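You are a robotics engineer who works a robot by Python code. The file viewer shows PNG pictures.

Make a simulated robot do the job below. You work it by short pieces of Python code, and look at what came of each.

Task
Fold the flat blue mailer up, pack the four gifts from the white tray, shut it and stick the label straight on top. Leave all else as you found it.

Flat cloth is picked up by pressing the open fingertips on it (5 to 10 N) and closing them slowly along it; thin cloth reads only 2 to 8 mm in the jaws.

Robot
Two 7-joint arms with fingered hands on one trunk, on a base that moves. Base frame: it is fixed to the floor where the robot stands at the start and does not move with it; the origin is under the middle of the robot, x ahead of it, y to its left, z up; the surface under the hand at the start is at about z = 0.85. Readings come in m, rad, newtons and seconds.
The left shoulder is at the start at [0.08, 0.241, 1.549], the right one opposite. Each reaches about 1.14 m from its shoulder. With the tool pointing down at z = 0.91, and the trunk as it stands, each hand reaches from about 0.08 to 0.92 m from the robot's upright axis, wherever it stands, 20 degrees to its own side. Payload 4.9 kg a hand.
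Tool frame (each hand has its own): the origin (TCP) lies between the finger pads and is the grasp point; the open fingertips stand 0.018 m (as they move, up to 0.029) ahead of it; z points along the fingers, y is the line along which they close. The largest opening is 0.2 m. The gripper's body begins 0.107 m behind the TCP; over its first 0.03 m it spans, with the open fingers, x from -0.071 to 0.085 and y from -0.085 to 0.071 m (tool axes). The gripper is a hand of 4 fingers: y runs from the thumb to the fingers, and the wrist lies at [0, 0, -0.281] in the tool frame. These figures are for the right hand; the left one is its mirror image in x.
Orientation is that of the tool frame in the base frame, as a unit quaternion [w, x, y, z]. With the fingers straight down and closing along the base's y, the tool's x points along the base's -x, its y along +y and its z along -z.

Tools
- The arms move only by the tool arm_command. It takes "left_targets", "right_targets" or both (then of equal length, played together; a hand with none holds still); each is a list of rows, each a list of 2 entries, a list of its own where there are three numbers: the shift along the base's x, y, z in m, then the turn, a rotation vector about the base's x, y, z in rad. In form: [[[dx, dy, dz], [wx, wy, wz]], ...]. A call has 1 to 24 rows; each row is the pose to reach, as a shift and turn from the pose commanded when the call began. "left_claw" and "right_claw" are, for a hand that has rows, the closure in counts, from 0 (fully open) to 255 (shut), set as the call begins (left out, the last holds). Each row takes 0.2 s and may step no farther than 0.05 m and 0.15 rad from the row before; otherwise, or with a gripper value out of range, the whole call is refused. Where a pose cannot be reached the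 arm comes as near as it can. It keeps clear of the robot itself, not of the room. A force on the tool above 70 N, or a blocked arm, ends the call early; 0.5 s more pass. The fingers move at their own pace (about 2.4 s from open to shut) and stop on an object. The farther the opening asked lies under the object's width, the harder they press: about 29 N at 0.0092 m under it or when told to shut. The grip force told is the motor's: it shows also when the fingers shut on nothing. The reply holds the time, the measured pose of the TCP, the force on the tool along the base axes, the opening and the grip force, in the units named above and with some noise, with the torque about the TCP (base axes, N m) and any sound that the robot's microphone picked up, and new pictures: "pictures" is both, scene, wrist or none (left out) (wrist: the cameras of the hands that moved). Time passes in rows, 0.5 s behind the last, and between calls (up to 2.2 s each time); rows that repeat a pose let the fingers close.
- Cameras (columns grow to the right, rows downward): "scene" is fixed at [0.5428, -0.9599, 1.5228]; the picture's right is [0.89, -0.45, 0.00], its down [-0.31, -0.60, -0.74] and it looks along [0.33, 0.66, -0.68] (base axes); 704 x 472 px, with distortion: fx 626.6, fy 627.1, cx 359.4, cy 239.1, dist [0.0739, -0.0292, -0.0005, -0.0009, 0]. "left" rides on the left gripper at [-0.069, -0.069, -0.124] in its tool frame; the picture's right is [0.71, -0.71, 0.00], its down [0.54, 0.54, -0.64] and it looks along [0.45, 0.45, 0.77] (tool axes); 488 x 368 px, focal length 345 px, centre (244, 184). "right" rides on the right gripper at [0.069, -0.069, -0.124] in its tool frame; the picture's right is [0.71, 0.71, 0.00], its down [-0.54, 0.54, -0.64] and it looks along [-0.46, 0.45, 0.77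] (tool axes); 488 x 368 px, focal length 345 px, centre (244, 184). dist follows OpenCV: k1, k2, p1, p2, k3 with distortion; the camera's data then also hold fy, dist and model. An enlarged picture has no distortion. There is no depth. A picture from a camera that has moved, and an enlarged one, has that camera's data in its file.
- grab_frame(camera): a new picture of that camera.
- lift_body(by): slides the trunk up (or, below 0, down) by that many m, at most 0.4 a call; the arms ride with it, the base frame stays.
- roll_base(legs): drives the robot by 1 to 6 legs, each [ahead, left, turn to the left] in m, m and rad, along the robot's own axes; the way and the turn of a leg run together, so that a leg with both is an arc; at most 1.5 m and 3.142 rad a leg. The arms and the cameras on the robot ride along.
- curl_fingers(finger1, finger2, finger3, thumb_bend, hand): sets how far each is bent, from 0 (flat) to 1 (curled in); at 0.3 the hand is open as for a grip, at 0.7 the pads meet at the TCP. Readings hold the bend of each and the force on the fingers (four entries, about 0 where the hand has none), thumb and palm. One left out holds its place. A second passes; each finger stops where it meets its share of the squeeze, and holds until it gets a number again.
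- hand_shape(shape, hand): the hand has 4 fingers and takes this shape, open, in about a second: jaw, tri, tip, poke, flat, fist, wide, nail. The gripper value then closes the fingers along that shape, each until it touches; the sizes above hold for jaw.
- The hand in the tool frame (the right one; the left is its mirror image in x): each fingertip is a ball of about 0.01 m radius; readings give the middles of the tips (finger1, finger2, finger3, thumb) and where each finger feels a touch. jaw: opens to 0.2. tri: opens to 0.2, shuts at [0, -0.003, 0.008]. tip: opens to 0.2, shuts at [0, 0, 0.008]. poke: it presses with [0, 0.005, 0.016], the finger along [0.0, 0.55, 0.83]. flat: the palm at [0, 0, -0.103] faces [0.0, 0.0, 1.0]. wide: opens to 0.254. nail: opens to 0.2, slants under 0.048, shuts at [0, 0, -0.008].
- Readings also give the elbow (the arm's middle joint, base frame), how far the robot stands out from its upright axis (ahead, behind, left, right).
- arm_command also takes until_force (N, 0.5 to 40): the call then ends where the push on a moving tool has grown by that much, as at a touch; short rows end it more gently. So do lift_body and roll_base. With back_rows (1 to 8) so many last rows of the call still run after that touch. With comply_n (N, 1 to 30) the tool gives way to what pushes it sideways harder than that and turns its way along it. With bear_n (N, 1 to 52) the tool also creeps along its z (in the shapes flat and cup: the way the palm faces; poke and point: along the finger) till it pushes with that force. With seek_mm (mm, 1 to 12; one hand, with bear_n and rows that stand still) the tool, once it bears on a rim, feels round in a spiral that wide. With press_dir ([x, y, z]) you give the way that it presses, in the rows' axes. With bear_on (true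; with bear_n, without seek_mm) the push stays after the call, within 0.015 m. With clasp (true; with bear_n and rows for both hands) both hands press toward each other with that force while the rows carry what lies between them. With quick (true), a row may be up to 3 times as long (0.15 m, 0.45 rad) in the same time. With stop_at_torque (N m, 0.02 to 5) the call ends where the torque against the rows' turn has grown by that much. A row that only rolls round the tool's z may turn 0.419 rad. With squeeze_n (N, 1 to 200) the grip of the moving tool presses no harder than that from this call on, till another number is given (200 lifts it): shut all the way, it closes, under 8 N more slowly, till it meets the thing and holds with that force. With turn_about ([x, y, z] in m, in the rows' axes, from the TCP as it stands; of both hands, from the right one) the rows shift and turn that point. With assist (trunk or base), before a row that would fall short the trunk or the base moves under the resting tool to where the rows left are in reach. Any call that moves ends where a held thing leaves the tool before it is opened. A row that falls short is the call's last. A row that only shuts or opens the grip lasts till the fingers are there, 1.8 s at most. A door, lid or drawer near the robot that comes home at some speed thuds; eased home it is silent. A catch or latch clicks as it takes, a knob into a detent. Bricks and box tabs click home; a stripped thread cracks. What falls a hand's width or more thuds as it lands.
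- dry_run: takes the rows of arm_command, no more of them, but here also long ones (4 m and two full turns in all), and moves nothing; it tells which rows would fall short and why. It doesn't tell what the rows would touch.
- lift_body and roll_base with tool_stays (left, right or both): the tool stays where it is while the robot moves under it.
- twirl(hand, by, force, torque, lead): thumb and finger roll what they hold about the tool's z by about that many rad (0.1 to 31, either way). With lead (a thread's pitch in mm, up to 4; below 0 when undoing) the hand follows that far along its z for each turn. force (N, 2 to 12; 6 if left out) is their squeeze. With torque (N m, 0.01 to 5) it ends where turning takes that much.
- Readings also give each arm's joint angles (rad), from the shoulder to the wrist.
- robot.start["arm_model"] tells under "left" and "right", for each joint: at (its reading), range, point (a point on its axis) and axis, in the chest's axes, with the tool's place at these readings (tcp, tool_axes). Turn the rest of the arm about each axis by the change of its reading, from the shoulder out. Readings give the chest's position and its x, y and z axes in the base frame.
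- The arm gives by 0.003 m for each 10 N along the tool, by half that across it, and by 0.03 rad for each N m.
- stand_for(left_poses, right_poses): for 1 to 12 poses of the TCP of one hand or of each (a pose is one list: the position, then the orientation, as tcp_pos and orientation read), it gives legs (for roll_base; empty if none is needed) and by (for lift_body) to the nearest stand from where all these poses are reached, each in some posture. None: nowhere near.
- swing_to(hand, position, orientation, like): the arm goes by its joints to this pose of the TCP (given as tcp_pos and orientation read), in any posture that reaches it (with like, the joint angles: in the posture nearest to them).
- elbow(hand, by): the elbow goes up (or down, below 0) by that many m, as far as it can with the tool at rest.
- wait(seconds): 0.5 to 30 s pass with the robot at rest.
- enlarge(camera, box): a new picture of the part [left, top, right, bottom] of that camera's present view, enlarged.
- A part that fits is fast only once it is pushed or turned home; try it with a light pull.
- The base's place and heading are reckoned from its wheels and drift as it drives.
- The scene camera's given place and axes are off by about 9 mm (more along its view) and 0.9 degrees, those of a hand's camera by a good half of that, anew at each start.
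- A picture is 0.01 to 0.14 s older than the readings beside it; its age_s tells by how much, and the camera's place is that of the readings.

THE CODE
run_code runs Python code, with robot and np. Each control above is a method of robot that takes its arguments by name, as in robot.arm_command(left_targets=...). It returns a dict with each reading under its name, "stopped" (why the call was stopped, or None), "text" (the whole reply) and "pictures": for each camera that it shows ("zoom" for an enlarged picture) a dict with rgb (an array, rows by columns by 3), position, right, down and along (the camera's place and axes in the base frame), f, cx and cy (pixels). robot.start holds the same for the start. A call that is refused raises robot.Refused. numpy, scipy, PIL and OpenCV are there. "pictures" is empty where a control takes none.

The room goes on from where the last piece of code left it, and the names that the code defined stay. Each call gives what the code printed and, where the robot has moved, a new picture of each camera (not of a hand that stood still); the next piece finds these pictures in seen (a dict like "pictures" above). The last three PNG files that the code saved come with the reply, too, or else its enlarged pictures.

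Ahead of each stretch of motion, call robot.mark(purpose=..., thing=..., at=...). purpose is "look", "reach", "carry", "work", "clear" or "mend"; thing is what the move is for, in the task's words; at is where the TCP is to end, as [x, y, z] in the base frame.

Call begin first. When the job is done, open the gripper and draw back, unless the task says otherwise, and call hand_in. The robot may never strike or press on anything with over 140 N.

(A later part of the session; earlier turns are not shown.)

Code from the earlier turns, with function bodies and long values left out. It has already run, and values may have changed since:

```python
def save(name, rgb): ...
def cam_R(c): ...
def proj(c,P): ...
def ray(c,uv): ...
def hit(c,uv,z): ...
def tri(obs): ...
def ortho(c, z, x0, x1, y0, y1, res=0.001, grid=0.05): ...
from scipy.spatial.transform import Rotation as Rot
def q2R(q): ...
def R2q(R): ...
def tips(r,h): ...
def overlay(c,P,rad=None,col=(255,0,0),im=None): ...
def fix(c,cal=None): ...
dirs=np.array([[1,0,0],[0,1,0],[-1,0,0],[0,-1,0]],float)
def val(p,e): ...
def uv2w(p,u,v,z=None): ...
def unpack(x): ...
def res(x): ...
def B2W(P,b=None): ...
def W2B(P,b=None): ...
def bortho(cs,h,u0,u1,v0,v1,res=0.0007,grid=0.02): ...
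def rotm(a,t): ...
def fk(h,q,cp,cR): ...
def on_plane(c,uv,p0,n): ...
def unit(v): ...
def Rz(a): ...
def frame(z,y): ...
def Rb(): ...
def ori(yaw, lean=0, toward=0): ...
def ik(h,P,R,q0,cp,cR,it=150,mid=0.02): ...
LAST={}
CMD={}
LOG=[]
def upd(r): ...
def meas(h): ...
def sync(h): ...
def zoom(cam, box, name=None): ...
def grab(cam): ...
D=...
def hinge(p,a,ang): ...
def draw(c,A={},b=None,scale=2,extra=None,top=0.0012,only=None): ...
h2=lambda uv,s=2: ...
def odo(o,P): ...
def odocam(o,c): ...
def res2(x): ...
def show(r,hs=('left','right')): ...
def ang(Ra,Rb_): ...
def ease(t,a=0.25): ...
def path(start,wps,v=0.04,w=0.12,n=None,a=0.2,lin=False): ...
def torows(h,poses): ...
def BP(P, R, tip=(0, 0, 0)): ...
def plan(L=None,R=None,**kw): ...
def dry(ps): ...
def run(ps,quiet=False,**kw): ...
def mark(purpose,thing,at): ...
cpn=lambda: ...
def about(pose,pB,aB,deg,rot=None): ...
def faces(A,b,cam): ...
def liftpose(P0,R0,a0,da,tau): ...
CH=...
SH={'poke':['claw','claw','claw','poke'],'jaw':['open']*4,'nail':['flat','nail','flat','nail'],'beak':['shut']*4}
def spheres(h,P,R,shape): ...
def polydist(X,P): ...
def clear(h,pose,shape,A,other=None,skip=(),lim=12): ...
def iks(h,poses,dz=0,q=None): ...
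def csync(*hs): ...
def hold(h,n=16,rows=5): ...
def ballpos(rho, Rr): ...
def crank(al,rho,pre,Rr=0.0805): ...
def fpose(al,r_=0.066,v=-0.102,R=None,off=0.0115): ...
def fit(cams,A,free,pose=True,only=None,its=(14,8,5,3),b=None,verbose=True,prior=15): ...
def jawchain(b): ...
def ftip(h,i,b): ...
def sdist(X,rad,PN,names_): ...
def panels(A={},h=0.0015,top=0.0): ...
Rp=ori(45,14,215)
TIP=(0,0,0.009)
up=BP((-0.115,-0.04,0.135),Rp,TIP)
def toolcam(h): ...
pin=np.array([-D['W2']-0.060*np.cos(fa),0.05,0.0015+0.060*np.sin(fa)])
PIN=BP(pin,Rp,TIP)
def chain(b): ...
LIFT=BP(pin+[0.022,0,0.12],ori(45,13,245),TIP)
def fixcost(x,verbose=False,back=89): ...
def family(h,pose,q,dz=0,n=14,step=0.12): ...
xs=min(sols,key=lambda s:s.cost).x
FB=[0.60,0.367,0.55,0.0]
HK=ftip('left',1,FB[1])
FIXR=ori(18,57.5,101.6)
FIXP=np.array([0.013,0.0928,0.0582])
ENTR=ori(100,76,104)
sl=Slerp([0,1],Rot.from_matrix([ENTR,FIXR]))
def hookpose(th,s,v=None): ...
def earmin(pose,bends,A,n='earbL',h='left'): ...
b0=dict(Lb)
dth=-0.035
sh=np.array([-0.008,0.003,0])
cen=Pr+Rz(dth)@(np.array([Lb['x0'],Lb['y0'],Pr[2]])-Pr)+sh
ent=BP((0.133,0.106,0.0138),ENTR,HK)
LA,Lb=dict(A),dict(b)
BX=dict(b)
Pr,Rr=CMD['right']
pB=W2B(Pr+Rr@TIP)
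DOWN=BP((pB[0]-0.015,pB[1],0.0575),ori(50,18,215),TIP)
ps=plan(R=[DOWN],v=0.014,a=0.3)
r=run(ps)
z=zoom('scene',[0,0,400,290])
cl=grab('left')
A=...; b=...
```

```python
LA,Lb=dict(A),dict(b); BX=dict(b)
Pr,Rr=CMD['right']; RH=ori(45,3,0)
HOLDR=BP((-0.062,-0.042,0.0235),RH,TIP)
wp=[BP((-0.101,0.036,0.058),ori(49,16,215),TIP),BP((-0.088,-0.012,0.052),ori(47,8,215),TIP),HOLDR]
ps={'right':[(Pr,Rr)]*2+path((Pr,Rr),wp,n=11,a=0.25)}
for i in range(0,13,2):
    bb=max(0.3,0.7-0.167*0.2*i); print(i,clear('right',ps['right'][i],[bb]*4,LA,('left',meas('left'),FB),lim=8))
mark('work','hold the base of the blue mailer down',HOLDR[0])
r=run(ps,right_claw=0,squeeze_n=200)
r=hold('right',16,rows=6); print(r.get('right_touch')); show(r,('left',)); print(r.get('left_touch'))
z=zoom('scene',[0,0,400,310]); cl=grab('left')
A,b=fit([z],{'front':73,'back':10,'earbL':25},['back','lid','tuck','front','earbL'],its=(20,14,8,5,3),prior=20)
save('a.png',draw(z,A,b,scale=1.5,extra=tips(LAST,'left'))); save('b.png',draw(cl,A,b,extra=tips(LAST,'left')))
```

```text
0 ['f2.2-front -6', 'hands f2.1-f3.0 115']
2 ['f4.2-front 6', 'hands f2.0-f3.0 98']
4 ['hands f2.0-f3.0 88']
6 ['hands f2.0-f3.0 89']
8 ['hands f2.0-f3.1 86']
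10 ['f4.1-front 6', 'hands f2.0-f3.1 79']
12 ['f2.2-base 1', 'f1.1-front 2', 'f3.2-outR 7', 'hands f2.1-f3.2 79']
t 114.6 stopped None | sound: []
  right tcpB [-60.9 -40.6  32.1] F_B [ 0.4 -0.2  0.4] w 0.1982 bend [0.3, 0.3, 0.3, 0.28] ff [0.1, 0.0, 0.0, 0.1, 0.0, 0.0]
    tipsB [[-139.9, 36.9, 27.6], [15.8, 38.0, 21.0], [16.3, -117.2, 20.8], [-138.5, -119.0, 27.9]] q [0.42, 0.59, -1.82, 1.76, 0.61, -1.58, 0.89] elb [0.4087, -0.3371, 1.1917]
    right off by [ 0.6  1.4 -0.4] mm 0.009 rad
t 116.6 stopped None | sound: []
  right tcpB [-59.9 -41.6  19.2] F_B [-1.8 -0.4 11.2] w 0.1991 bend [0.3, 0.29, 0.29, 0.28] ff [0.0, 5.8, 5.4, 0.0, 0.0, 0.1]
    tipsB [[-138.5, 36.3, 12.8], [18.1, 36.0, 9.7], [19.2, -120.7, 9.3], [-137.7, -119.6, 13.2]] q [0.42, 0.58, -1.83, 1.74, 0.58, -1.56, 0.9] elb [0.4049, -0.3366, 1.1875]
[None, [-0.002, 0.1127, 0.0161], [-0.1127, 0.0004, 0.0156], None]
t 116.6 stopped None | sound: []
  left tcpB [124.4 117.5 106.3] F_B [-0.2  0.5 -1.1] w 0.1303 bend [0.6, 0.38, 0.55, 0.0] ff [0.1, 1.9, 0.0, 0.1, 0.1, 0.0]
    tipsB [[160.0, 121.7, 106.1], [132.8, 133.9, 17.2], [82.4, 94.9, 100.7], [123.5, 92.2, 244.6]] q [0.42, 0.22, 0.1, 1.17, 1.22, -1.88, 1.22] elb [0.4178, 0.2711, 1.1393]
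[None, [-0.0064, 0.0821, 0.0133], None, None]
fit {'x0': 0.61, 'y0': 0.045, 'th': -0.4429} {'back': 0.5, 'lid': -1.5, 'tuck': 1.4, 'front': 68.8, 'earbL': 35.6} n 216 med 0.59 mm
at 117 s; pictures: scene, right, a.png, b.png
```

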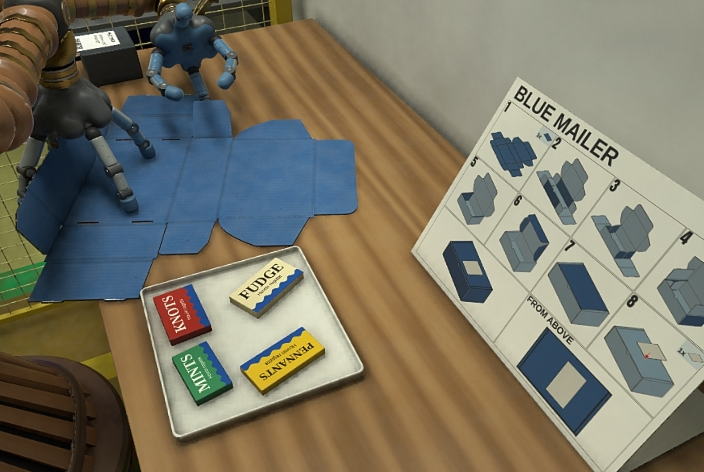

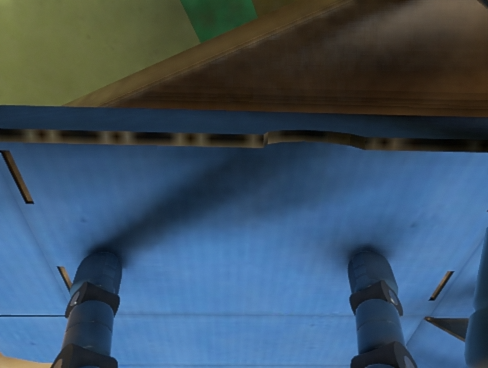

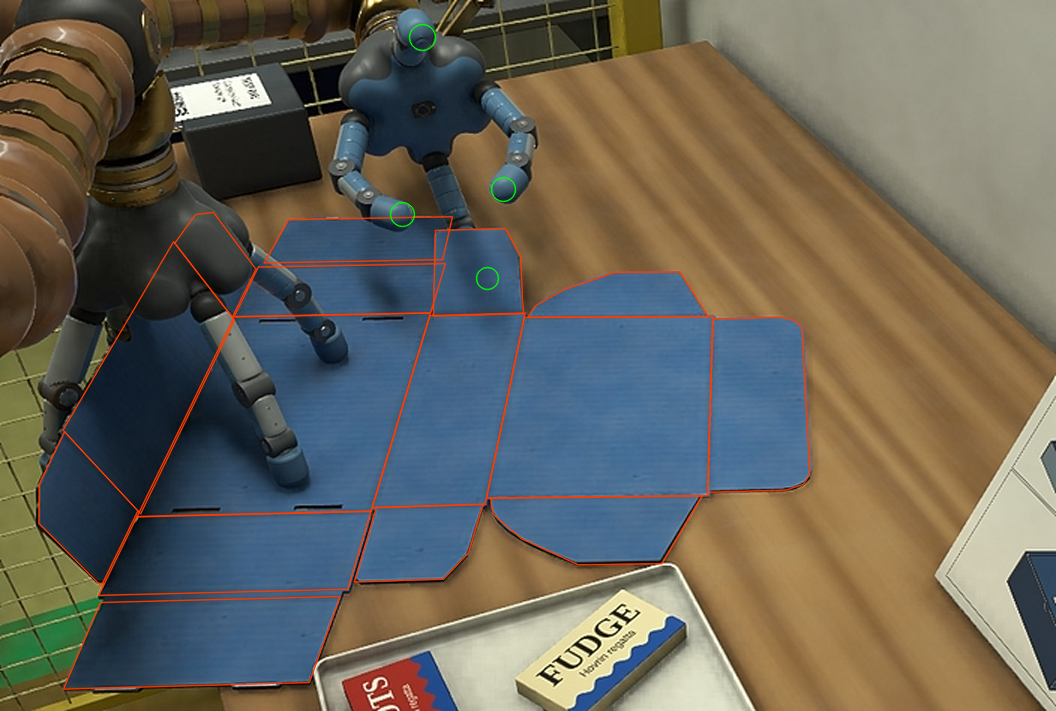

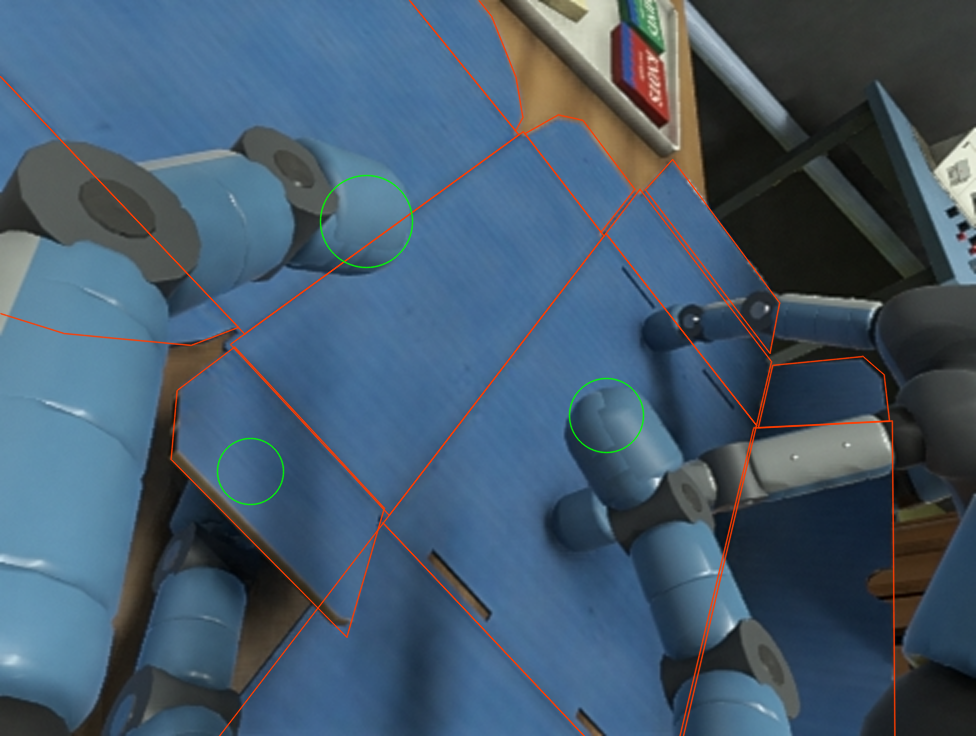

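```python
BX=dict(b)
import inspect
print(BX, D)
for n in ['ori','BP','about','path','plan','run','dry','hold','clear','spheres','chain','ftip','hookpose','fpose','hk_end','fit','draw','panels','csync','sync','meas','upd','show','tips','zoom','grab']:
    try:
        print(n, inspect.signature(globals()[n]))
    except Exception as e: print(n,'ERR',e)
c=grab('scene'); save('s.png',c['rgb'])
z=zoom('scene',[0,0,400,310],'z.png')
```

```text
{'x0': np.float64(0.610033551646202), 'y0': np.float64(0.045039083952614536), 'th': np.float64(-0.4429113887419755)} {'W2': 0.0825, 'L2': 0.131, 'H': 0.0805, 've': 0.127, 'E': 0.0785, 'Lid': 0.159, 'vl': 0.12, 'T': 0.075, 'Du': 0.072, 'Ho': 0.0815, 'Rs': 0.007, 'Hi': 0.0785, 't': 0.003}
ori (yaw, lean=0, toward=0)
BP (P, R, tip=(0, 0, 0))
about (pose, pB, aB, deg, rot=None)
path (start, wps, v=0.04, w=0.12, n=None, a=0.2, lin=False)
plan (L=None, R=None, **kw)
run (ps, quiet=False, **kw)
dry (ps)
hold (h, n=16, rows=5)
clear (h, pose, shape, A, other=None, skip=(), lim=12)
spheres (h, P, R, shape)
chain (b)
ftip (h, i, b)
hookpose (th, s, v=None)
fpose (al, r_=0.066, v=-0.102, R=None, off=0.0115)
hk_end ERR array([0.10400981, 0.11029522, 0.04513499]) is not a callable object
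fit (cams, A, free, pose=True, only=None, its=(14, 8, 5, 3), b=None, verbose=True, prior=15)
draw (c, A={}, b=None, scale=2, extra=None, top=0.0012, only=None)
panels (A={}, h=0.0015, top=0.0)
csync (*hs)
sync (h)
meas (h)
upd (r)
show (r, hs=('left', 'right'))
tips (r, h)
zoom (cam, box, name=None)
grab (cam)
at 117 s; pictures: s.png, z.png
```

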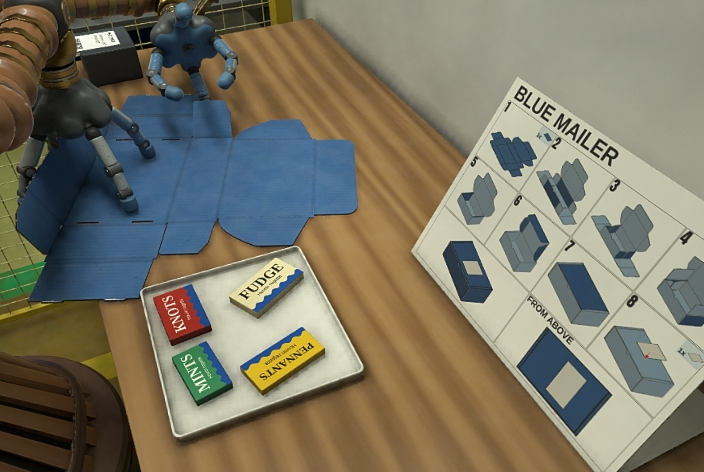

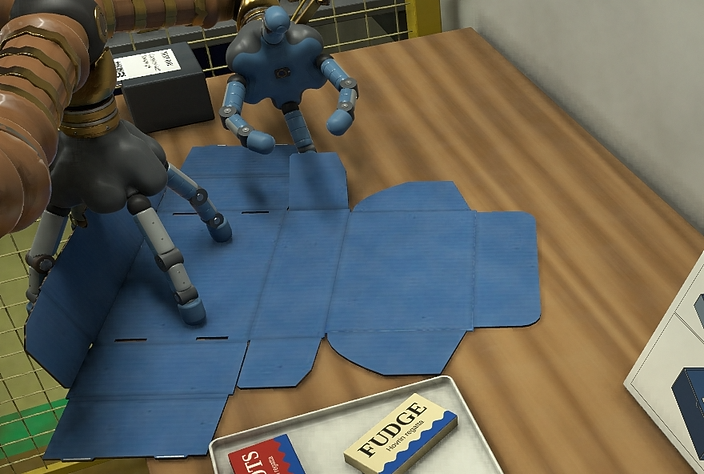

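```python
import dis
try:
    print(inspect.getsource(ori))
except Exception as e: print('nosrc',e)
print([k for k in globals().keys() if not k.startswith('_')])
print('CMD',CMD)
for h in ('left','right'):
    p,R=meas(h); print(h,np.round(p,4),np.round(W2B(p),4)); print(np.round(Rb().T@R,3))
print(LAST['text'] if 'text' in LAST else LAST.keys())
c=grab('left'); save('l.png',c['rgb'])
c=grab('right'); save('r.png',c['rgb'])
```

```text
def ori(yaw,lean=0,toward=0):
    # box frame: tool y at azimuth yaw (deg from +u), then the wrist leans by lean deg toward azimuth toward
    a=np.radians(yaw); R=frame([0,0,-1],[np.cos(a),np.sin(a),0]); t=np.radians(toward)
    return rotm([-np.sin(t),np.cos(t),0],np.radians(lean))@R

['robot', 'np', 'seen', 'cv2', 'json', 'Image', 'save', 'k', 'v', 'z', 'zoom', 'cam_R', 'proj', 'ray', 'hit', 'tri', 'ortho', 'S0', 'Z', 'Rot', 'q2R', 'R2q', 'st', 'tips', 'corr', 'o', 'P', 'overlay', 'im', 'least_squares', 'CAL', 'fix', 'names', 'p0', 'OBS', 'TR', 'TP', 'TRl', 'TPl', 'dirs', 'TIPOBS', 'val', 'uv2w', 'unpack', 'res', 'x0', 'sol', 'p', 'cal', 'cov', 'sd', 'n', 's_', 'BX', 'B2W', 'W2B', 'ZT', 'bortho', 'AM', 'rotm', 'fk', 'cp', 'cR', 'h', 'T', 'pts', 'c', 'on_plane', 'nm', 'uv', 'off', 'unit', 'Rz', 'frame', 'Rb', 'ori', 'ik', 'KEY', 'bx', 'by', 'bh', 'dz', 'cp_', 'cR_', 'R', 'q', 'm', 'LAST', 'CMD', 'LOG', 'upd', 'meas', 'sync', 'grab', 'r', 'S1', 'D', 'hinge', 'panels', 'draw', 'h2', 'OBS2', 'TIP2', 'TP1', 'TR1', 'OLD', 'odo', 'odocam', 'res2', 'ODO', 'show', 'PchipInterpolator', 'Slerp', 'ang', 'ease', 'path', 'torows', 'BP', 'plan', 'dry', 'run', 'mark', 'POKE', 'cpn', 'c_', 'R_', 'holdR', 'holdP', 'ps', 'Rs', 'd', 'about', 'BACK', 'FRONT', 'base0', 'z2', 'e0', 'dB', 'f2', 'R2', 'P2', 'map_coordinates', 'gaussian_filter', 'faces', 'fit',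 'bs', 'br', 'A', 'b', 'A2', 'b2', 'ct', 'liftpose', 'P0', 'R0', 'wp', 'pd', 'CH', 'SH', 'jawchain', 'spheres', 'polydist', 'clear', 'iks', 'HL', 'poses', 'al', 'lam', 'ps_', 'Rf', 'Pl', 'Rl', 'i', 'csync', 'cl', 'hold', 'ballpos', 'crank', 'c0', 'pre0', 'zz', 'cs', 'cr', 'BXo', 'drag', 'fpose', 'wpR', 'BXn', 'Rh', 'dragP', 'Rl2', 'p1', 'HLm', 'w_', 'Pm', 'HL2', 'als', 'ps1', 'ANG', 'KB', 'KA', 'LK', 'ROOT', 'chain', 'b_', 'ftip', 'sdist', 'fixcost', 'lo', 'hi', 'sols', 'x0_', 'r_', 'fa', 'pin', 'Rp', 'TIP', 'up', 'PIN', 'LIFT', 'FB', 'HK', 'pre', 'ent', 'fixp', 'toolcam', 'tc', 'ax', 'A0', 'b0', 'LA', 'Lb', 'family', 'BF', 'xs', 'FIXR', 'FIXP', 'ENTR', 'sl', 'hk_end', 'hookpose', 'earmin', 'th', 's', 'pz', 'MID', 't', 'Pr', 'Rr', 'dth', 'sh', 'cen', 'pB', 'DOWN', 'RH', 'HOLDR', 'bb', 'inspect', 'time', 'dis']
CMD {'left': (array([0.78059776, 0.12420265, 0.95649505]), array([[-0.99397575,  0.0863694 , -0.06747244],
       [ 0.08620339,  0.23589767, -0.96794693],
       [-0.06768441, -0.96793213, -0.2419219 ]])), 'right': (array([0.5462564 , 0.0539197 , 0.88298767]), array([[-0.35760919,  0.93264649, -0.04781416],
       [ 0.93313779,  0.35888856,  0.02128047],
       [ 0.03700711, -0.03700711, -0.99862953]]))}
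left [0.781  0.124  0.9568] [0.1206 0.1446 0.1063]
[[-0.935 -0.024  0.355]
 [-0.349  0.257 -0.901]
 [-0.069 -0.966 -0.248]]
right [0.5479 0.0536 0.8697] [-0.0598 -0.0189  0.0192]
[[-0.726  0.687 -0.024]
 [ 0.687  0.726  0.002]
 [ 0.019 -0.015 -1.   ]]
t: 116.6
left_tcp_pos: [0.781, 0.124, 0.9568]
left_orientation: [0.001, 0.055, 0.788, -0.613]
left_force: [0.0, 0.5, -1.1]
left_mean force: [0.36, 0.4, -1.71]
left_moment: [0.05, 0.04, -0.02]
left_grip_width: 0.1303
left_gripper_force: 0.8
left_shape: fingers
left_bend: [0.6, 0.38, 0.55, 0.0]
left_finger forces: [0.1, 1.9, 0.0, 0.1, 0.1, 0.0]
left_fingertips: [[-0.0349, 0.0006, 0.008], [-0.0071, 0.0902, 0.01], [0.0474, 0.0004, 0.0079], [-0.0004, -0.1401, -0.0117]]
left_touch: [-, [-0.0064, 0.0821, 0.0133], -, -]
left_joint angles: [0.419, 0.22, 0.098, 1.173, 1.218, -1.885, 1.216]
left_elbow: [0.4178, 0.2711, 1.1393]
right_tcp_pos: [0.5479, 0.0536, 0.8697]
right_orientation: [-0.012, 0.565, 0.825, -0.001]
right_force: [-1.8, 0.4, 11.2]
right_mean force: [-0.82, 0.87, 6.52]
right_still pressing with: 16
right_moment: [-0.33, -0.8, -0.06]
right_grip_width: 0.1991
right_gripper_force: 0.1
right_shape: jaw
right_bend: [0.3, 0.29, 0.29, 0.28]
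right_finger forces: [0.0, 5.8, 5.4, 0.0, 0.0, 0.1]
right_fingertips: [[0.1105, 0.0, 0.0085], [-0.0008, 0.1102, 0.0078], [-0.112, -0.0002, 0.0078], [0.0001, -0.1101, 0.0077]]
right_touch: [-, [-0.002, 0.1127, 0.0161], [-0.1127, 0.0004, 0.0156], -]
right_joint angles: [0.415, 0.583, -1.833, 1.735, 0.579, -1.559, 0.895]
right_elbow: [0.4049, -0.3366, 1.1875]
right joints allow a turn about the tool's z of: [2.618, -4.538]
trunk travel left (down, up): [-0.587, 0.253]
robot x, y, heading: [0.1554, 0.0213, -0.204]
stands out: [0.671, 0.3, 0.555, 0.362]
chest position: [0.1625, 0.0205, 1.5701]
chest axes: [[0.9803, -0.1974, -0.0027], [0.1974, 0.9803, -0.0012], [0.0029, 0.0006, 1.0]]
at 117 s; pictures: l.png, r.png
```

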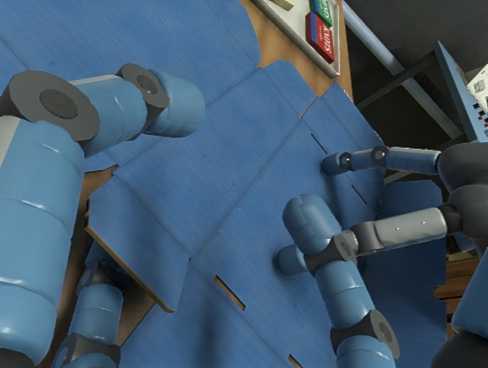

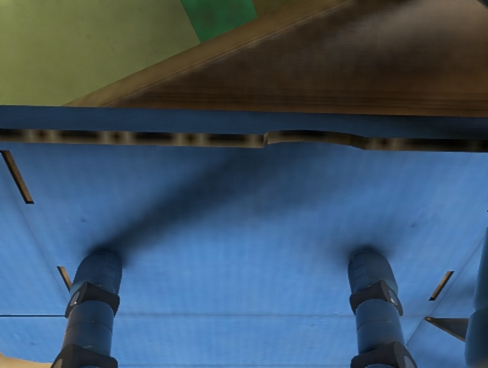

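```python
print(dirs, SH if not callable(SH) else '', CH)
save('card.png',zoom('scene',[400,70,704,472])['rgb'])
```

```text
[[ 1.  0.  0.]
 [ 0.  1.  0.]
 [-1.  0.  0.]
 [ 0. -1.  0.]] {'poke': ['claw', 'claw', 'claw', 'poke'], 'jaw': ['open', 'open', 'open', 'open'], 'nail': ['flat', 'nail', 'flat', 'nail'], 'beak': ['shut', 'shut', 'shut', 'shut']} {'claw': [(0.056, -0.1085), (0.094, -0.062), (0.061, -0.034), (0.034, -0.038)], 'poke': [(0.055, -0.112), (0.036, -0.052), (0.016, -0.017), (-0.001, 0.008)], 'open': [(0.055, -0.112), (0.0935, -0.0605), (0.1067, -0.0215), (0.11, 0.008)], 'flat': [(0.055, -0.112), (0.098, -0.064), (0.125, -0.034), (0.145, -0.012)], 'nail': [(0.055, -0.112), (0.085, -0.052), (0.06, -0.014), (0.031, -0.009)], 'shut': [(0.055, -0.112), (0.057, -0.047), (0.032, -0.013), (0.01, 0.008)]}
at 117 s; pictures: card.png
```

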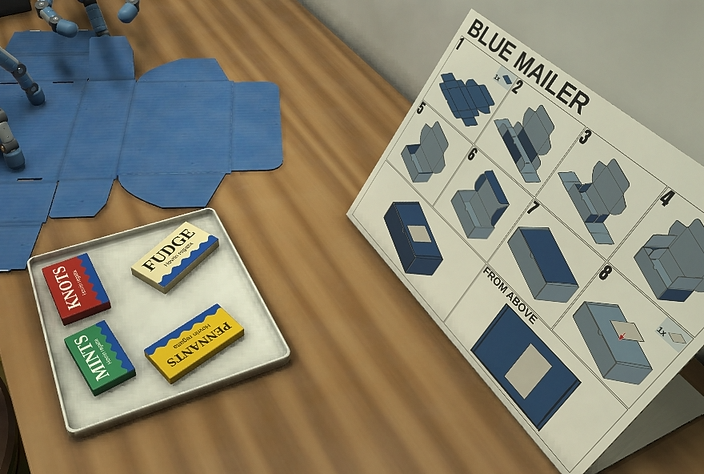

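```python
np.set_printoptions(precision=4,suppress=True,linewidth=160)
print('LA',LA,'Lb',Lb); print('A',A); print('pin',pin,'Rp',Rp,'TIP',TIP); print('PIN',PIN); print('LIFT',LIFT); print('up',up); print('HOLDR',HOLDR,'DOWN',DOWN)
for r in LOG[-8:]:
    print(r['t'],r['stopped'],'R',np.round(r['right_tcp_pos'],3),np.round(Rot.from_matrix(Rb().T@q2R(r['right_orientation'])@ori(45).T).as_rotvec()*57.3,1),r['right_force'],r['right_grip_width'],'L',np.round(W2B(tips(r,'left'))[1]*1e3,1),r['left_force'],r['left_finger forces'])
```

```text
LA {'front': np.float64(70.36507509389313), 'earfR': np.float64(1.5006984488424302), 'earfL': np.float64(-1.8406394304263904), 'pitch': np.float64(-3.244616441309713), 'back': np.float64(0.5589412244674483), 'lid': np.float64(-3.0036095110480776), 'tuck': np.float64(0.893321320633653), 'dz': np.float64(9.916548080211566), 'tilt': np.float64(0.88728904058596), 'outL': np.float64(-0.7275462368004236), 'outR': np.float64(0.43663245144193175), 'earbL': np.float64(21.320706024269775)} Lb {'x0': np.float64(0.6195470415574398), 'y0': np.float64(0.06727245280219096), 'th': np.float64(-0.4187434314510953)}
A {'front': np.float64(68.77974955736464), 'back': np.float64(0.5262287944992625), 'earbL': np.float64(35.60865689650874), 'lid': np.float64(-1.4705478325959627), 'tuck': np.float64(1.4202487666559476)}
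pin [-0.1     0.05    0.0589] Rp [[-0.7029  0.6831  0.1982]
 [ 0.7101  0.6903  0.1388]
 [-0.042   0.2382 -0.9703]] TIP (0, 0, 0.009)
PIN (array([0.5783, 0.1488, 0.9181]), array([[-0.4513,  0.8619,  0.2312],
       [ 0.8914,  0.4476,  0.0713],
       [-0.042 ,  0.2382, -0.9703]]))
LIFT (array([0.6   , 0.1412, 1.0381]), array([[-0.4622,  0.8735,  0.153 ],
       [ 0.8834,  0.4386,  0.1649],
       [ 0.0769,  0.2114, -0.9744]]))
up (array([0.5368, 0.068 , 0.9942]), array([[-0.4503,  0.8624,  0.2313],
       [ 0.8919,  0.4466,  0.071 ],
       [-0.042 ,  0.2382, -0.9703]]))
HOLDR (array([0.5463, 0.0539, 0.883 ]), array([[-0.3576,  0.9326, -0.0478],
       [ 0.9331,  0.3589,  0.0213],
       [ 0.037 , -0.037 , -0.9986]])) DOWN (array([0.5384, 0.152 , 0.9166]), array([[-0.4183,  0.856 ,  0.3038],
       [ 0.9048,  0.4221,  0.0564],
       [-0.08  ,  0.2985, -0.9511]]))
97.0 None R [0.577 0.148 0.918] [  8.6 -11.5   7.3] [0.3, 0.3, -0.1] 0.0517 L [104.2 314.6  71.1] [0.3, -0.7, -0.1] [0.0, 0.0, 0.0, 0.0, 0.0, 0.1]
99.4 None R [0.578 0.147 0.917] [  8.5 -11.5   7.4] [-0.2, 0.0, 0.6] 0.0034 L [104.3 314.6  71.2] [-0.5, 0.8, -0.5] [0.0, 0.1, 0.1, 0.0, 0.0, 0.1]
102.2 None R [0.6   0.142 1.038] [12.  -4.9  7.4] [-1.3, 0.4, -1.0] 0.0034 L [104.4 313.7  72.1] [-0.6, -0.5, 0.6] [0.0, 0.1, 0.0, 0.1, 0.0, 0.0]
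103.8 None R [0.561 0.141 0.989] [11.5 -7.7  7.8] [0.4, -0.2, -0.7] 0.002 L [102.  292.9  15.4] [0.3, 0.4, -0.5] [0.0, 0.0, 0.0, 0.1, 0.1, 0.0]
106.7 None R [0.554 0.146 0.99 ] [11.  -7.7  5.7] [-1.6, -1.1, -0.9] 0.0024 L [121.4 159.2  15.7] [0.6, 2.1, -0.2] [0.0, 1.6, 0.1, 0.0, 0.1, 0.1]
108.8 None R [0.54  0.15  0.916] [  9.8 -15.4   6. ] [0.6, -0.3, 0.6] 0.0025 L [121.2 163.5  12.7] [0.4, -0.2, -1.1] [0.0, 1.2, 0.1, 0.0, 0.0, 0.1]
114.6 None R [0.547 0.055 0.883] [0.1 2.8 1.8] [0.3, -0.3, 0.4] 0.1982 L [118.4 163.2  11.2] [1.1, -0.1, 0.3] [0.1, 1.8, 0.0, 0.0, 0.0, 0.1]
116.6 None R [0.548 0.054 0.87 ] [0.1 1.4 1.6] [-1.8, 0.4, 11.2] 0.1991 L [128.6 161.2  17.2] [0.0, 0.5, -1.1] [0.1, 1.9, 0.0, 0.1, 0.1, 0.0]
at 117 s; pictures: none, as the robot has not moved
```

```python
for r in LOG[-7:]:
    print(r['t'],r['left_fingertips'],r['left_bend'],r['left_touch'],np.round(W2B(r['left_tcp_pos'])*1e3,1),r['left_moment'])
print(xs); 
try: fixcost(xs,True)
except Exception as e: print(e)
for e in (0,20,40,60,70):
    print(e,clear('left',BP(FIXP,ori(19.5,57.5,101.6)),FB,{'front':72,'back':82,'earbL':e},lim=15))
zoom('scene',[110,40,290,160],'z.png'); zoom('left',[40,130,280,368],'zl.png')
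```

```text
Traceback (most recent call last):
  File "code72", line 2, in <module>
    print(r['t'],r['left_fingertips'],r['left_bend'],r['left_touch'],np.round(W2B(r['left_tcp_pos'])*1e3,1),r['left_moment'])
                                                     ~^^^^^^^^^^^^^^
KeyError: 'left_touch'
at 117 s; pictures: none, as the robot has not moved
```

```python
for r in LOG[-7:]:
    print(r['t'],r['left_fingertips'],r['left_bend'],r.get('left_touch'),np.round(W2B(r['left_tcp_pos'])*1e3,1),r['left_moment'])
print(xs); 
try: fixcost(xs,True)
except Exception as e: print(e)
for e in (0,20,40,60,70):
    print(e,clear('left',BP(FIXP,ori(19.5,57.5,101.6)),FB,{'front':72,'back':82,'earbL':e},lim=15))
zoom('scene',[110,40,290,160],'z.png'); zoom('left',[40,130,280,368],'zl.png')
```

```text
99.4 [[-0.0349, 0.0006, 0.008], [0.0, 0.0932, 0.0077], [0.0474, 0.0004, 0.0079], [-0.0004, -0.1401, -0.0117]] [0.6, 0.37, 0.55, 0.0] None [105.4 281.6 158.7] [0.04, 0.02, -0.03]
102.2 [[-0.0349, 0.0006, 0.008], [0.0001, 0.0919, 0.0082], [0.0474, 0.0004, 0.0079], [-0.0004, -0.1401, -0.0117]] [0.6, 0.37, 0.55, 0.0] None [105.3 281.7 158.6] [-0.01, 0.0, -0.02]
103.8 [[-0.0349, 0.0006, 0.008], [0.0001, 0.0919, 0.0082], [0.0474, 0.0004, 0.0079], [-0.0004, -0.1401, -0.0117]] [0.6, 0.37, 0.55, 0.0] None [101.3 277.  106.3] [-0.01, 0.01, 0.0]
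106.7 [[-0.0349, 0.0006, 0.008], [0.0001, 0.0919, 0.0082], [0.0474, 0.0004, 0.0079], [-0.0004, -0.1401, -0.0117]] [0.6, 0.37, 0.55, 0.0] [None, [0.0036, 0.0717, -0.0745], None, None] [120.3 143.1 106.6] [0.02, -0.06, -0.15]
108.8 [[-0.0349, 0.0006, 0.008], [-0.0008, 0.0955, 0.0046], [0.0474, 0.0004, 0.0079], [-0.0004, -0.1401, -0.0117]] [0.6, 0.36, 0.55, 0.0] [None, [0.0039, 0.08, -0.0659], None, None] [120.6 143.  106.1] [-0.01, -0.03, -0.05]
114.6 [[-0.0349, 0.0006, 0.008], [0.0022, 0.0972, 0.0047], [0.0474, 0.0004, 0.0079], [-0.0004, -0.1401, -0.0117]] [0.6, 0.35, 0.55, 0.0] [None, [0.0023, 0.1156, -0.0176], None, None] [120.7 143.3 106.5] [0.07, -0.07, -0.07]
116.6 [[-0.0349, 0.0006, 0.008], [-0.0071, 0.0902, 0.01], [0.0474, 0.0004, 0.0079], [-0.0004, -0.1401, -0.0117]] [0.6, 0.38, 0.55, 0.0] [None, [-0.0064, 0.0821, 0.0133], None, None] [120.6 144.6 106.3] [0.05, 0.04, -0.02]
[  4.8444  92.8117  60.6624  17.9839  58.4242 101.5648  60.      36.3713  53.7329  31.2476   1.5497  42.532 ]
[  4.8  92.8  60.7  18.   58.4 101.6  60.   36.4  53.7  31.2   1.5  42.5] tips [[14.0, 69.0, 86.0], [97.0, 110.0, 48.0], [-5.0, 111.0, 14.0], [-97.0, 59.0, 67.0]] {'front': 1, 'back': -1, 'lid': 13, 'dustL': 8, 'earfL': 11, 'earbL': -1} cost 235.9
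0 ['f3.2-base 1', 'f4.1-front -2', 'f2.2-back -1', 'f2.1-lid 15', 'f2.1-earbL -12', 'f2.1-dustL 10', 'f3.1-outL 1', 'f3.1-table 4']
20 ['f3.2-base 1', 'f4.1-front -2', 'f2.2-back -1', 'f2.1-lid 15', 'f2.0-earbL -2', 'f2.1-dustL 10', 'f3.1-outL 1', 'f3.1-table 4']
40 ['f3.2-base 1', 'f4.1-front -2', 'f2.2-back -1', 'f2.1-lid 15', 'f2.2-earbL -1', 'f2.1-dustL 10', 'f3.1-outL 1', 'f3.1-table 4']
60 ['f3.2-base 1', 'f4.1-front -2', 'f2.2-back -1', 'f2.1-lid 15', 'f2.2-earbL -1', 'f2.1-dustL 10', 'f3.1-outL 1', 'f3.1-table 4']
70 ['f3.2-base 1', 'f4.1-front -2', 'f2.2-back -1', 'f2.1-lid 15', 'f2.2-earbL -1', 'f2.1-dustL 10', 'f3.1-outL 1', 'f3.1-table 4']
at 117 s; pictures: z.png, zl.png
```

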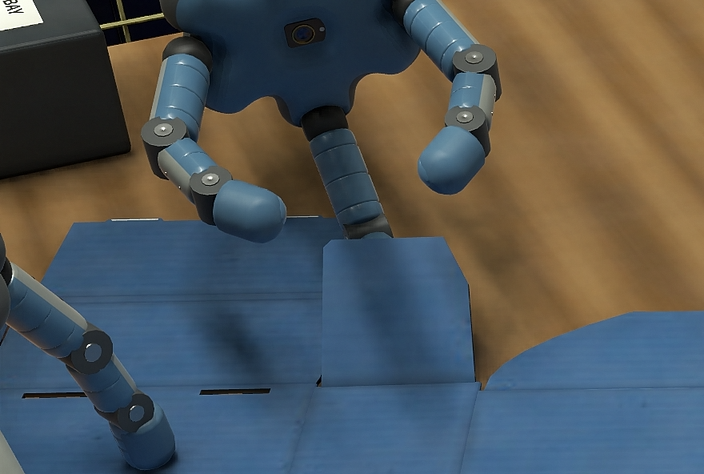

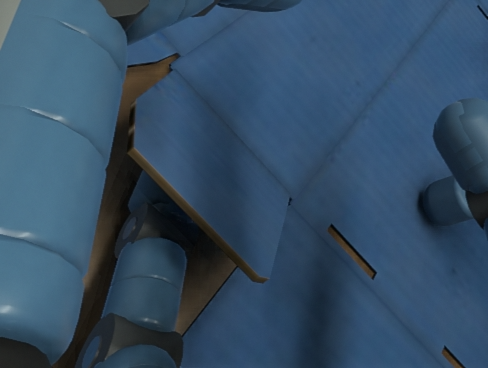

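```python
Rl=Rb().T@CMD['left'][1]
print('nominal ball',W2B(CMD['left'][0]+CMD['left'][1]@HK)*1e3)
wps=[BP([0.153,0.156,0.0115],Rl,HK),BP([0.128,0.141,0.0115],Rl,HK)]
ps=plan(L=wps,v=0.006); dry(ps)
mark('work','back wall of the mailer',wps[-1][0])
r=run(ps); print(r['left_fingertips'],r.get('left_touch'),r['right_force'],r['right_finger forces'])
z=zoom('scene',[0,0,400,310],'z.png'); cl=grab('left')
A,b=fit([z],dict(front=69,back=4,earbL=55),['front','back','lid','tuck','earbL'])
zoom('scene',[110,40,290,160],'z2.png')
```

```text
nominal ball [120.8591 160.7227  13.8   ]
13 rows: every row is in reach
left fingertips at the last pose, as now bent (base frame): [[0.813, 0.093, 0.955], [0.794, 0.114, 0.866], [0.73, 0.1, 0.949], [0.767, 0.082, 1.093]]
t 119.8 stopped None | sound: []
  left tcpB [127.  124.8 104.7] F_B [1.7 3.7 0.7] w 0.1303 bend [0.6, 0.36, 0.55, 0.0] ff [0.1, 4.4, 0.1, 0.0, 0.0, 0.1]
    tipsB [[162.4, 130.1, 105.0], [123.3, 142.3, 11.3], [85.6, 101.2, 98.4], [125.3, 98.3, 242.8]] q [0.39, 0.2, 0.09, 1.2, 1.23, -1.85, 1.22] elb [0.4116, 0.2673, 1.1367]
    left off by [-0.3 -0.1  1. ] mm 0.019 rad
[[-0.0349, 0.0006, 0.008], [0.005, 0.0947, 0.0066], [0.0474, 0.0004, 0.0079], [-0.0004, -0.1401, -0.0117]] [None, [0.0048, 0.0897, 0.0097], None, None] [-1.9, -2.3, 17.5] [0.1, 9.6, 7.2, 0.0, 0.5, 0.0]
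fit {'x0': 0.6104, 'y0': 0.0452, 'th': -0.4444} {'front': 69.5, 'back': 0.2, 'lid': -0.9, 'tuck': 1.0, 'earbL': 68.9} n 210 med 0.58 mm
at 120 s; pictures: scene, left, z.png, z2.png
```

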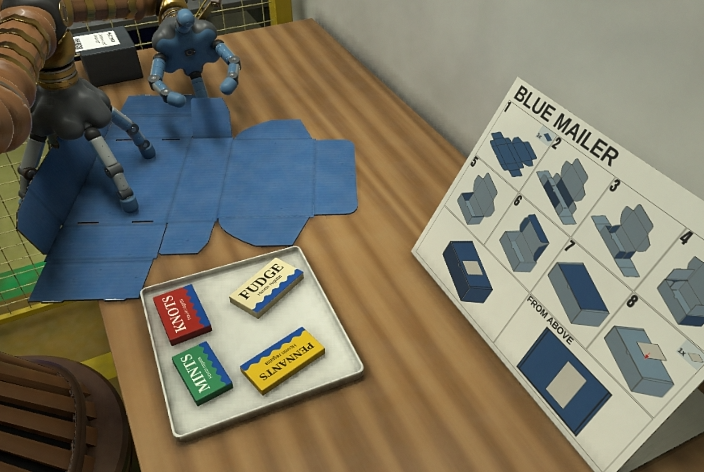

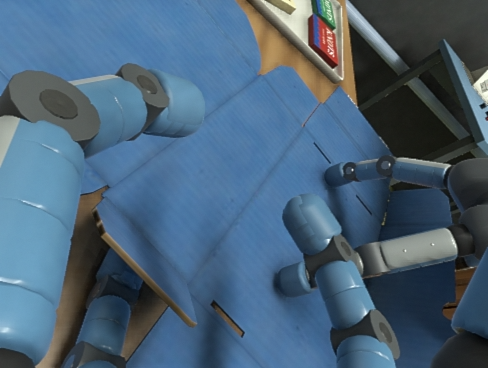

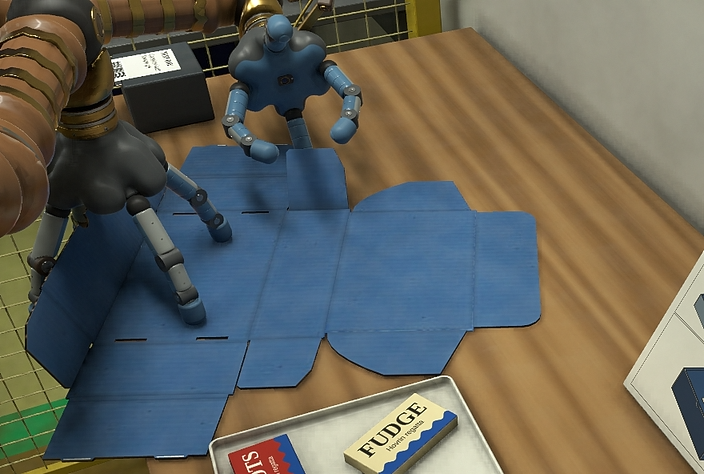

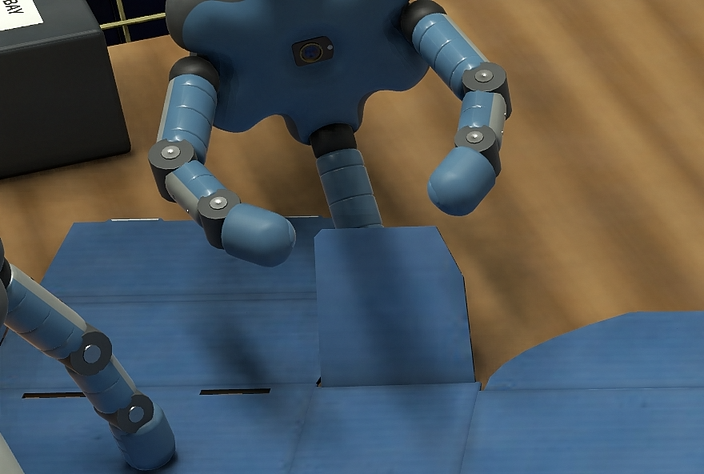

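```python
def earball(th,rho=0.066,h=0.0102,v=0.141):
    a=np.radians(th); return np.array([D['W2']+rho*np.cos(a)-h*np.sin(a),v,0.0013+rho*np.sin(a)+h*np.cos(a)])
Rp_=meas('right')
for th,s in [(0,0),(15,0.1),(30,0.25),(45,0.4),(45,0.5),(60,0.5),(60,0.6),(60,0.7)]:
    pz=BP(earball(th),sl(s).as_matrix(),HK)
    n_=np.array([-np.sin(np.radians(th)),0,np.cos(np.radians(th))])
    print(th,s,'liftdir in tool',(sl(s).as_matrix().T@n_).round(2),clear('left',pz,FB,{'front':70,'back':th,'earbL':74},other=('right',Rp_,'jaw'),lim=14))
    iks('left',[pz])
```

```text
0 0 liftdir in tool [-0.07 -0.97 -0.24] ['f2.2-back 6', 'f2.2-earbL -1', 'f2.2-dustL 12', 'f2.2-table 1', 'hands f3.1-f2.1 88']
   left dz 0 err 0.000 margin 0.31 [ 0.86  0.42 -0.78  0.98  1.58 -1.7   1.18] elbow [0.46 0.35 1.17]
15 0.1 liftdir in tool [ 0.06 -0.95 -0.31] ['f2.2-back 6', 'f2.2-earbL -1', 'f2.2-dustL 12', 'hands f3.2-f2.0 79']
   left dz 0 err 0.000 margin 0.28 [ 0.96  0.38 -0.86  1.1   1.55 -1.73  1.11] elbow [0.44 0.35 1.17]
30 0.25 liftdir in tool [ 0.14 -0.92 -0.36] ['f2.2-back 6', 'f2.2-earbL -1', 'f2.2-dustL 12', 'hands f3.2-f2.0 61']
   left dz 0 err 0.000 margin 0.22 [ 1.06  0.32 -0.9   1.24  1.47 -1.79  0.96] elbow [0.41 0.35 1.15]
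45 0.4 liftdir in tool [ 0.22 -0.91 -0.36] ['f2.2-back 6', 'f2.2-earbL -1', 'f2.2-dustL 12', 'hands f3.2-f2.0 48']
   left dz 0 err 0.000 margin 0.12 [ 1.11  0.24 -0.85  1.36  1.34 -1.89  0.78] elbow [0.39 0.33 1.14]
45 0.5 liftdir in tool [ 0.1  -0.92 -0.38] ['f2.2-back 6', 'f2.2-earbL -1', 'f2.2-dustL 12', 'hands f4.2-neck 40']
   left dz 0 err 0.000 margin 0.09 [ 1.08  0.2  -0.78  1.39  1.27 -1.92  0.63] elbow [0.38 0.31 1.14]
60 0.5 liftdir in tool [ 0.36 -0.88 -0.32] ['f2.2-back 6', 'f2.2-earbL -1', 'f2.2-dustL 13', 'hands f4.2-neck 36']
   left dz 0 err 0.000 margin 0.03 [ 1.11  0.16 -0.76  1.44  1.24 -1.97  0.64] elbow [0.37 0.3  1.13]
60 0.6 liftdir in tool [ 0.24 -0.91 -0.33] ['f2.2-back 6', 'f2.2-earbL -1', 'f2.2-dustL 13', 'hands f4.2-body 33']
   left dz 0 err 0.000 margin 0.01 [ 1.07  0.13 -0.68  1.47  1.17 -2.    0.48] elbow [0.36 0.29 1.13]
60 0.7 liftdir in tool [ 0.12 -0.93 -0.35] ['f2.2-back 6', 'f2.2-earbL -1', 'f2.2-dustL 13', 'hands f4.2-body 26']
   left dz 0 err 0.003 margin 0.00 [ 1.    0.1  -0.58  1.49  1.1  -2.01  0.31] elbow [0.35 0.28 1.13]
at 120 s; pictures: none, as the robot has not moved
```

```python
for th,s in [(25,0.3),(40,0.5),(55,0.7),(68,0.85),(80,1.0)]:
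    pz=hookpose(th,s)
    print(th,s,clear('left',pz,FB,{'front':70,'back':th,'earbL':40},other=('right',Rp_,'jaw'),lim=14))
    for dz in(0,-0.06): iks('left',[pz],dz=dz)
family('left',BP(FIXP,FIXR),LAST['left_joint angles'])
```

```text
25 0.3 ['f2.2-back -6', 'f2.2-earbL -6', 'f2.2-table 2', 'hands f3.2-f2.1 27']
   left dz 0 err 0.000 margin 0.20 [ 0.91  0.23 -0.69  1.23  1.33 -1.81  0.84] elbow [0.4  0.31 1.14]
   left dz -0.06 err 0.000 margin 0.14 [ 0.97  0.21 -0.73  1.41  1.36 -1.87  0.99] elbow [0.39 0.31 1.08]
40 0.5 ['f2.2-back -6', 'f2.2-earbL -6', 'hands f4.2-body 5']
   left dz 0 err 0.000 margin 0.11 [ 0.86  0.15 -0.56  1.34  1.19 -1.89  0.57] elbow [0.38 0.29 1.13]
   left dz -0.06 err 0.000 margin 0.05 [ 0.91  0.13 -0.6   1.51  1.23 -1.96  0.71] elbow [0.37 0.29 1.07]
55 0.7 ['f2.2-back -6', 'f2.2-earbL -6', 'f2.1-dustL 14', 'hands f4.2-body -6']
   left dz 0 err 0.000 margin 0.06 [ 0.72  0.08 -0.34  1.43  1.06 -1.95  0.27] elbow [0.35 0.27 1.13]
   left dz -0.06 err 0.005 margin 0.00 [ 0.81  0.07 -0.43  1.59  1.12 -2.01  0.41] elbow [0.35 0.27 1.07]
68 0.85 ['f2.2-back -6', 'f2.1-lid 11', 'f2.2-earbL -6', 'f2.1-dustL 9', 'hands f4.2-f1.0 1']
   left dz 0 err 0.000 margin 0.04 [ 0.58  0.03 -0.15  1.49  0.98 -1.97  0.03] elbow [0.34 0.26 1.12]
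   left dz -0.06 err 0.016 margin 0.00 [ 0.6   0.02 -0.17  1.65  1.04 -2.01  0.17] elbow [0.33 0.25 1.06]
80 1.0 ['f3.2-base 5', 'f4.1-front -0', 'f2.2-back -5', 'f2.1-lid 9', 'f2.2-earbL -5', 'f2.1-dustL 5', 'f3.1-outL 4', 'f3.1-table 7', 'hands f4.2-f1.0 -4']
   left dz 0 err 0.000 margin 0.05 [ 0.47 -0.01 -0.02  1.53  0.93 -1.96 -0.21] elbow [0.32 0.25 1.12]
   left dz -0.06 err 0.013 margin 0.00 [ 0.35 -0.02  0.1   1.69  0.98 -2.01 -0.08] elbow [0.31 0.25 1.06]
    [ 1.87 -0.02 -1.4   1.52  0.9  -1.96 -0.23] m 0.00 [0.32 0.24 1.12]
    [ 1.87 -0.02 -1.4   1.52  0.9  -1.96 -0.23] m 0.00 [0.32 0.24 1.12]
    [ 1.87 -0.02 -1.4   1.52  0.9  -1.96 -0.23] m 0.00 [0.32 0.24 1.12]
    [ 1.84 -0.02 -1.37  1.52  0.9  -1.96 -0.23] m 0.03 [0.32 0.25 1.12]
    [ 1.5  -0.01 -1.04  1.52  0.92 -1.95 -0.22] m 0.05 [0.32 0.25 1.12]
    [ 1.16 -0.   -0.7   1.52  0.92 -1.95 -0.22] m 0.06 [0.32 0.25 1.12]
    [ 0.82 -0.   -0.36  1.52  0.92 -1.95 -0.22] m 0.06 [0.32 0.25 1.12]
    [ 0.48 -0.   -0.03  1.52  0.93 -1.95 -0.22] m 0.06 [0.32 0.25 1.12]
    [ 0.14 -0.    0.31  1.52  0.93 -1.95 -0.21] m 0.06 [0.32 0.25 1.12]
    [-0.2  -0.    0.65  1.52  0.93 -1.95 -0.21] m 0.06 [0.32 0.25 1.12]
    [-0.54 -0.01  0.99  1.52  0.93 -1.94 -0.21] m 0.06 [0.32 0.25 1.12]
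    [-1.44 -0.54  1.25  1.52  1.55 -1.39 -0.02] m 0.43 [0.34 0.46 1.18]
    [-0.89 -0.01  1.32  1.52  0.94 -1.94 -0.21] m 0.07 [0.32 0.26 1.12]
    [-1.21 -0.19  1.45  1.52  1.16 -1.77 -0.11] m 0.24 [0.31 0.33 1.13]
    [-1.13 -0.08  1.49  1.52  1.03 -1.88 -0.16] m 0.13 [0.31 0.28 1.12]
at 120 s; pictures: none, as the robot has not moved
```

```python
def earpose(th,rho=0.066):
    return BP(earball(th,rho,v=0.1405-0.003*th/60),Rz(np.radians(8*th/60))@sl(0.55*th/60).as_matrix(),HK)
wps=[earpose(0,0.068)]+[earpose(t) for t in (8,16,24,32)]
ps=plan(L=wps,v=0.008); dry(ps)
mark('work','back wall of the mailer',wps[-1][0])
r=run(ps); print(r['left_fingertips'],r.get('left_touch'),r['right_force'],r['right_finger forces'])
z=zoom('scene',[0,0,400,310],'z.png')
A,b=fit([z],dict(front=69,back=25,earbL=72),['front','back','lid','tuck','earbL'])
```

```text
13 rows: every row is in reach
left fingertips at the last pose, as now bent (base frame): [[0.774, 0.084, 0.989], [0.788, 0.115, 0.893], [0.703, 0.11, 0.954], [0.679, 0.085, 1.1]]
t 123.1 stopped None | sound: []
  left tcpB [ 98.2 108.6 126.8] F_B [0.2 1.5 0.6] w 0.1303 bend [0.6, 0.37, 0.55, 0.0] ff [0.0, 0.9, 0.0, 0.1, 0.0, 0.0]
    tipsB [[131.8, 104.7, 138.4], [132.2, 137.5, 47.0], [57.5, 97.3, 104.0], [45.8, 64.3, 249.5]] q [0.4, 0.16, 0.05, 1.35, 1.18, -1.96, 0.9] elb [0.3919, 0.2617, 1.1384]
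    left off by [ 0.3 -1.   0.2] mm 0.002 rad
[[-0.0349, 0.0006, 0.008], [0.0003, 0.0911, 0.0076], [0.0474, 0.0004, 0.0079], [-0.0004, -0.1401, -0.0117]] [None, [0.0008, 0.0869, 0.0158], None, None] [0.1, -2.2, 16.4] [0.1, 6.9, 9.1, 0.0, 0.3, 0.0]
fit {'x0': 0.6121, 'y0': 0.0435, 'th': -0.457} {'front': 69.2, 'back': 2.8, 'lid': -4.9, 'tuck': 9.7, 'earbL': 73.8} n 132 med 0.44 mm
at 124 s; pictures: scene, left, z.png
```

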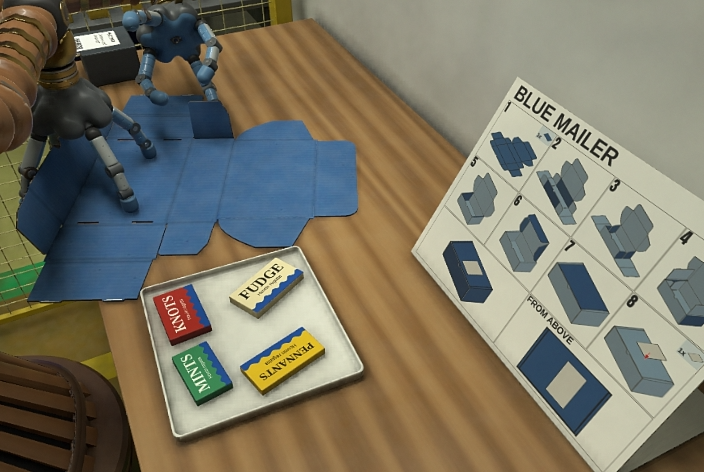

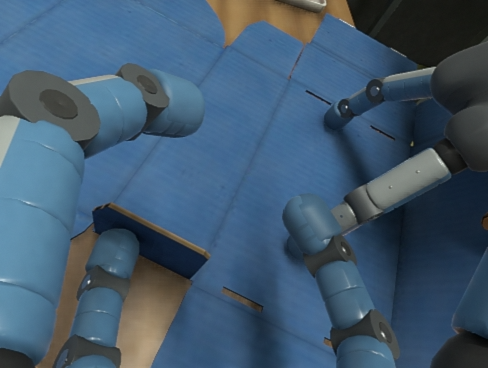

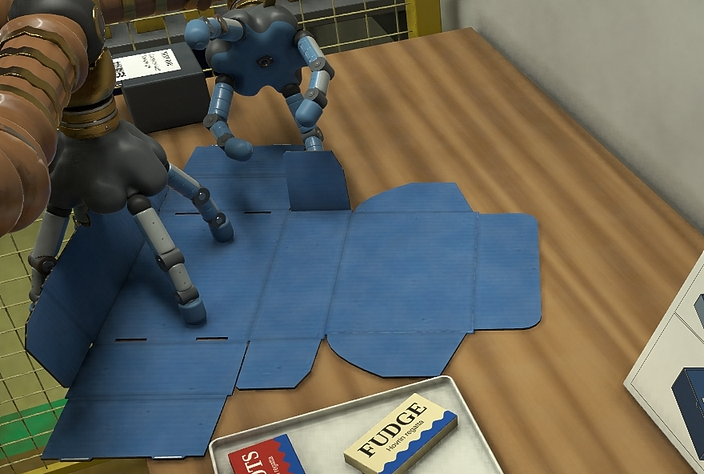

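```python
z=zoom('scene',[0,0,400,310])
A,b=fit([z],dict(front=69,back=0,earbL=88),['front','earbL']); BX=dict(b)
ent=BP([0.134,0.162,0.0125],ENTR,HK)
ps=plan(L=[ent],v=0.015); 
mark('mend','back wall of the mailer',ent[0])
r=run(ps)
z=zoom('scene',[0,0,400,310])
A,b=fit([z],dict(front=69,back=0,earbL=48),['front','earbL']); BX=dict(b)
a=np.radians(A['front']); pin=np.array([-D['W2']-0.058*np.cos(a),0.018,0.0013+0.058*np.sin(a)])
Rp=ori(45,17,180); PIN=BP(pin,Rp,TIP)
print(pin); csync('right')
ps=plan(R=[PIN],v=0.016); dry(ps)
for i,pz in enumerate(ps['right']):
    bb=0.3+0.4*min(1,(i+1)*0.2/2.4); print(i,clear('right',pz,[bb]*4,A,other=('left',meas('left'),FB),lim=8))
save('z.png',draw(z,A,b,1))
```

```text
fit {'x0': 0.6112, 'y0': 0.044, 'th': -0.4554} {'front': 70.1, 'earbL': 90.3} n 219 med 0.59 mm
t 126.4 stopped None | sound: []
  left tcpB [130.2 145.6 104.8] F_B [-0.4  0.7  0.2] w 0.1303 bend [0.6, 0.37, 0.55, 0.0] ff [0.0, 0.0, 0.1, 0.0, 0.0, 0.0]
    tipsB [[166.0, 146.2, 104.5], [133.4, 161.1, 13.4], [86.0, 127.5, 99.3], [127.0, 120.7, 243.1]] q [0.44, 0.34, 0.02, 0.99, 1.19, -1.94, 1.13] elb [0.4666, 0.2845, 1.1637]
    left off by [-1.1 -0.5  0.1] mm 0.007 rad
fit {'x0': 0.6112, 'y0': 0.0439, 'th': -0.4553} {'front': 70.1, 'earbL': 41.6} n 215 med 0.61 mm
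[-0.1023  0.018   0.0558]
6 rows: every row is in reach
right fingertips at the last pose, as now bent (base frame): [[0.492, 0.208, 0.887], [0.628, 0.143, 0.927], [0.561, 0.003, 0.927], [0.426, 0.068, 0.888]]
0 ['f2.2-base -2', 'f4.0-front 8', 'f1.2-table -2', 'hands f2.0-f3.2 95']
1 ['f1.2-table 5', 'hands f2.0-f3.1 95']
2 ['hands f2.0-f3.1 99']
3 ['hands f2.0-f3.1 106']
4 ['hands f2.0-f3.0 114']
5 ['hands f2.0-f3.0 118']
at 126 s; pictures: scene, left, z.png
```

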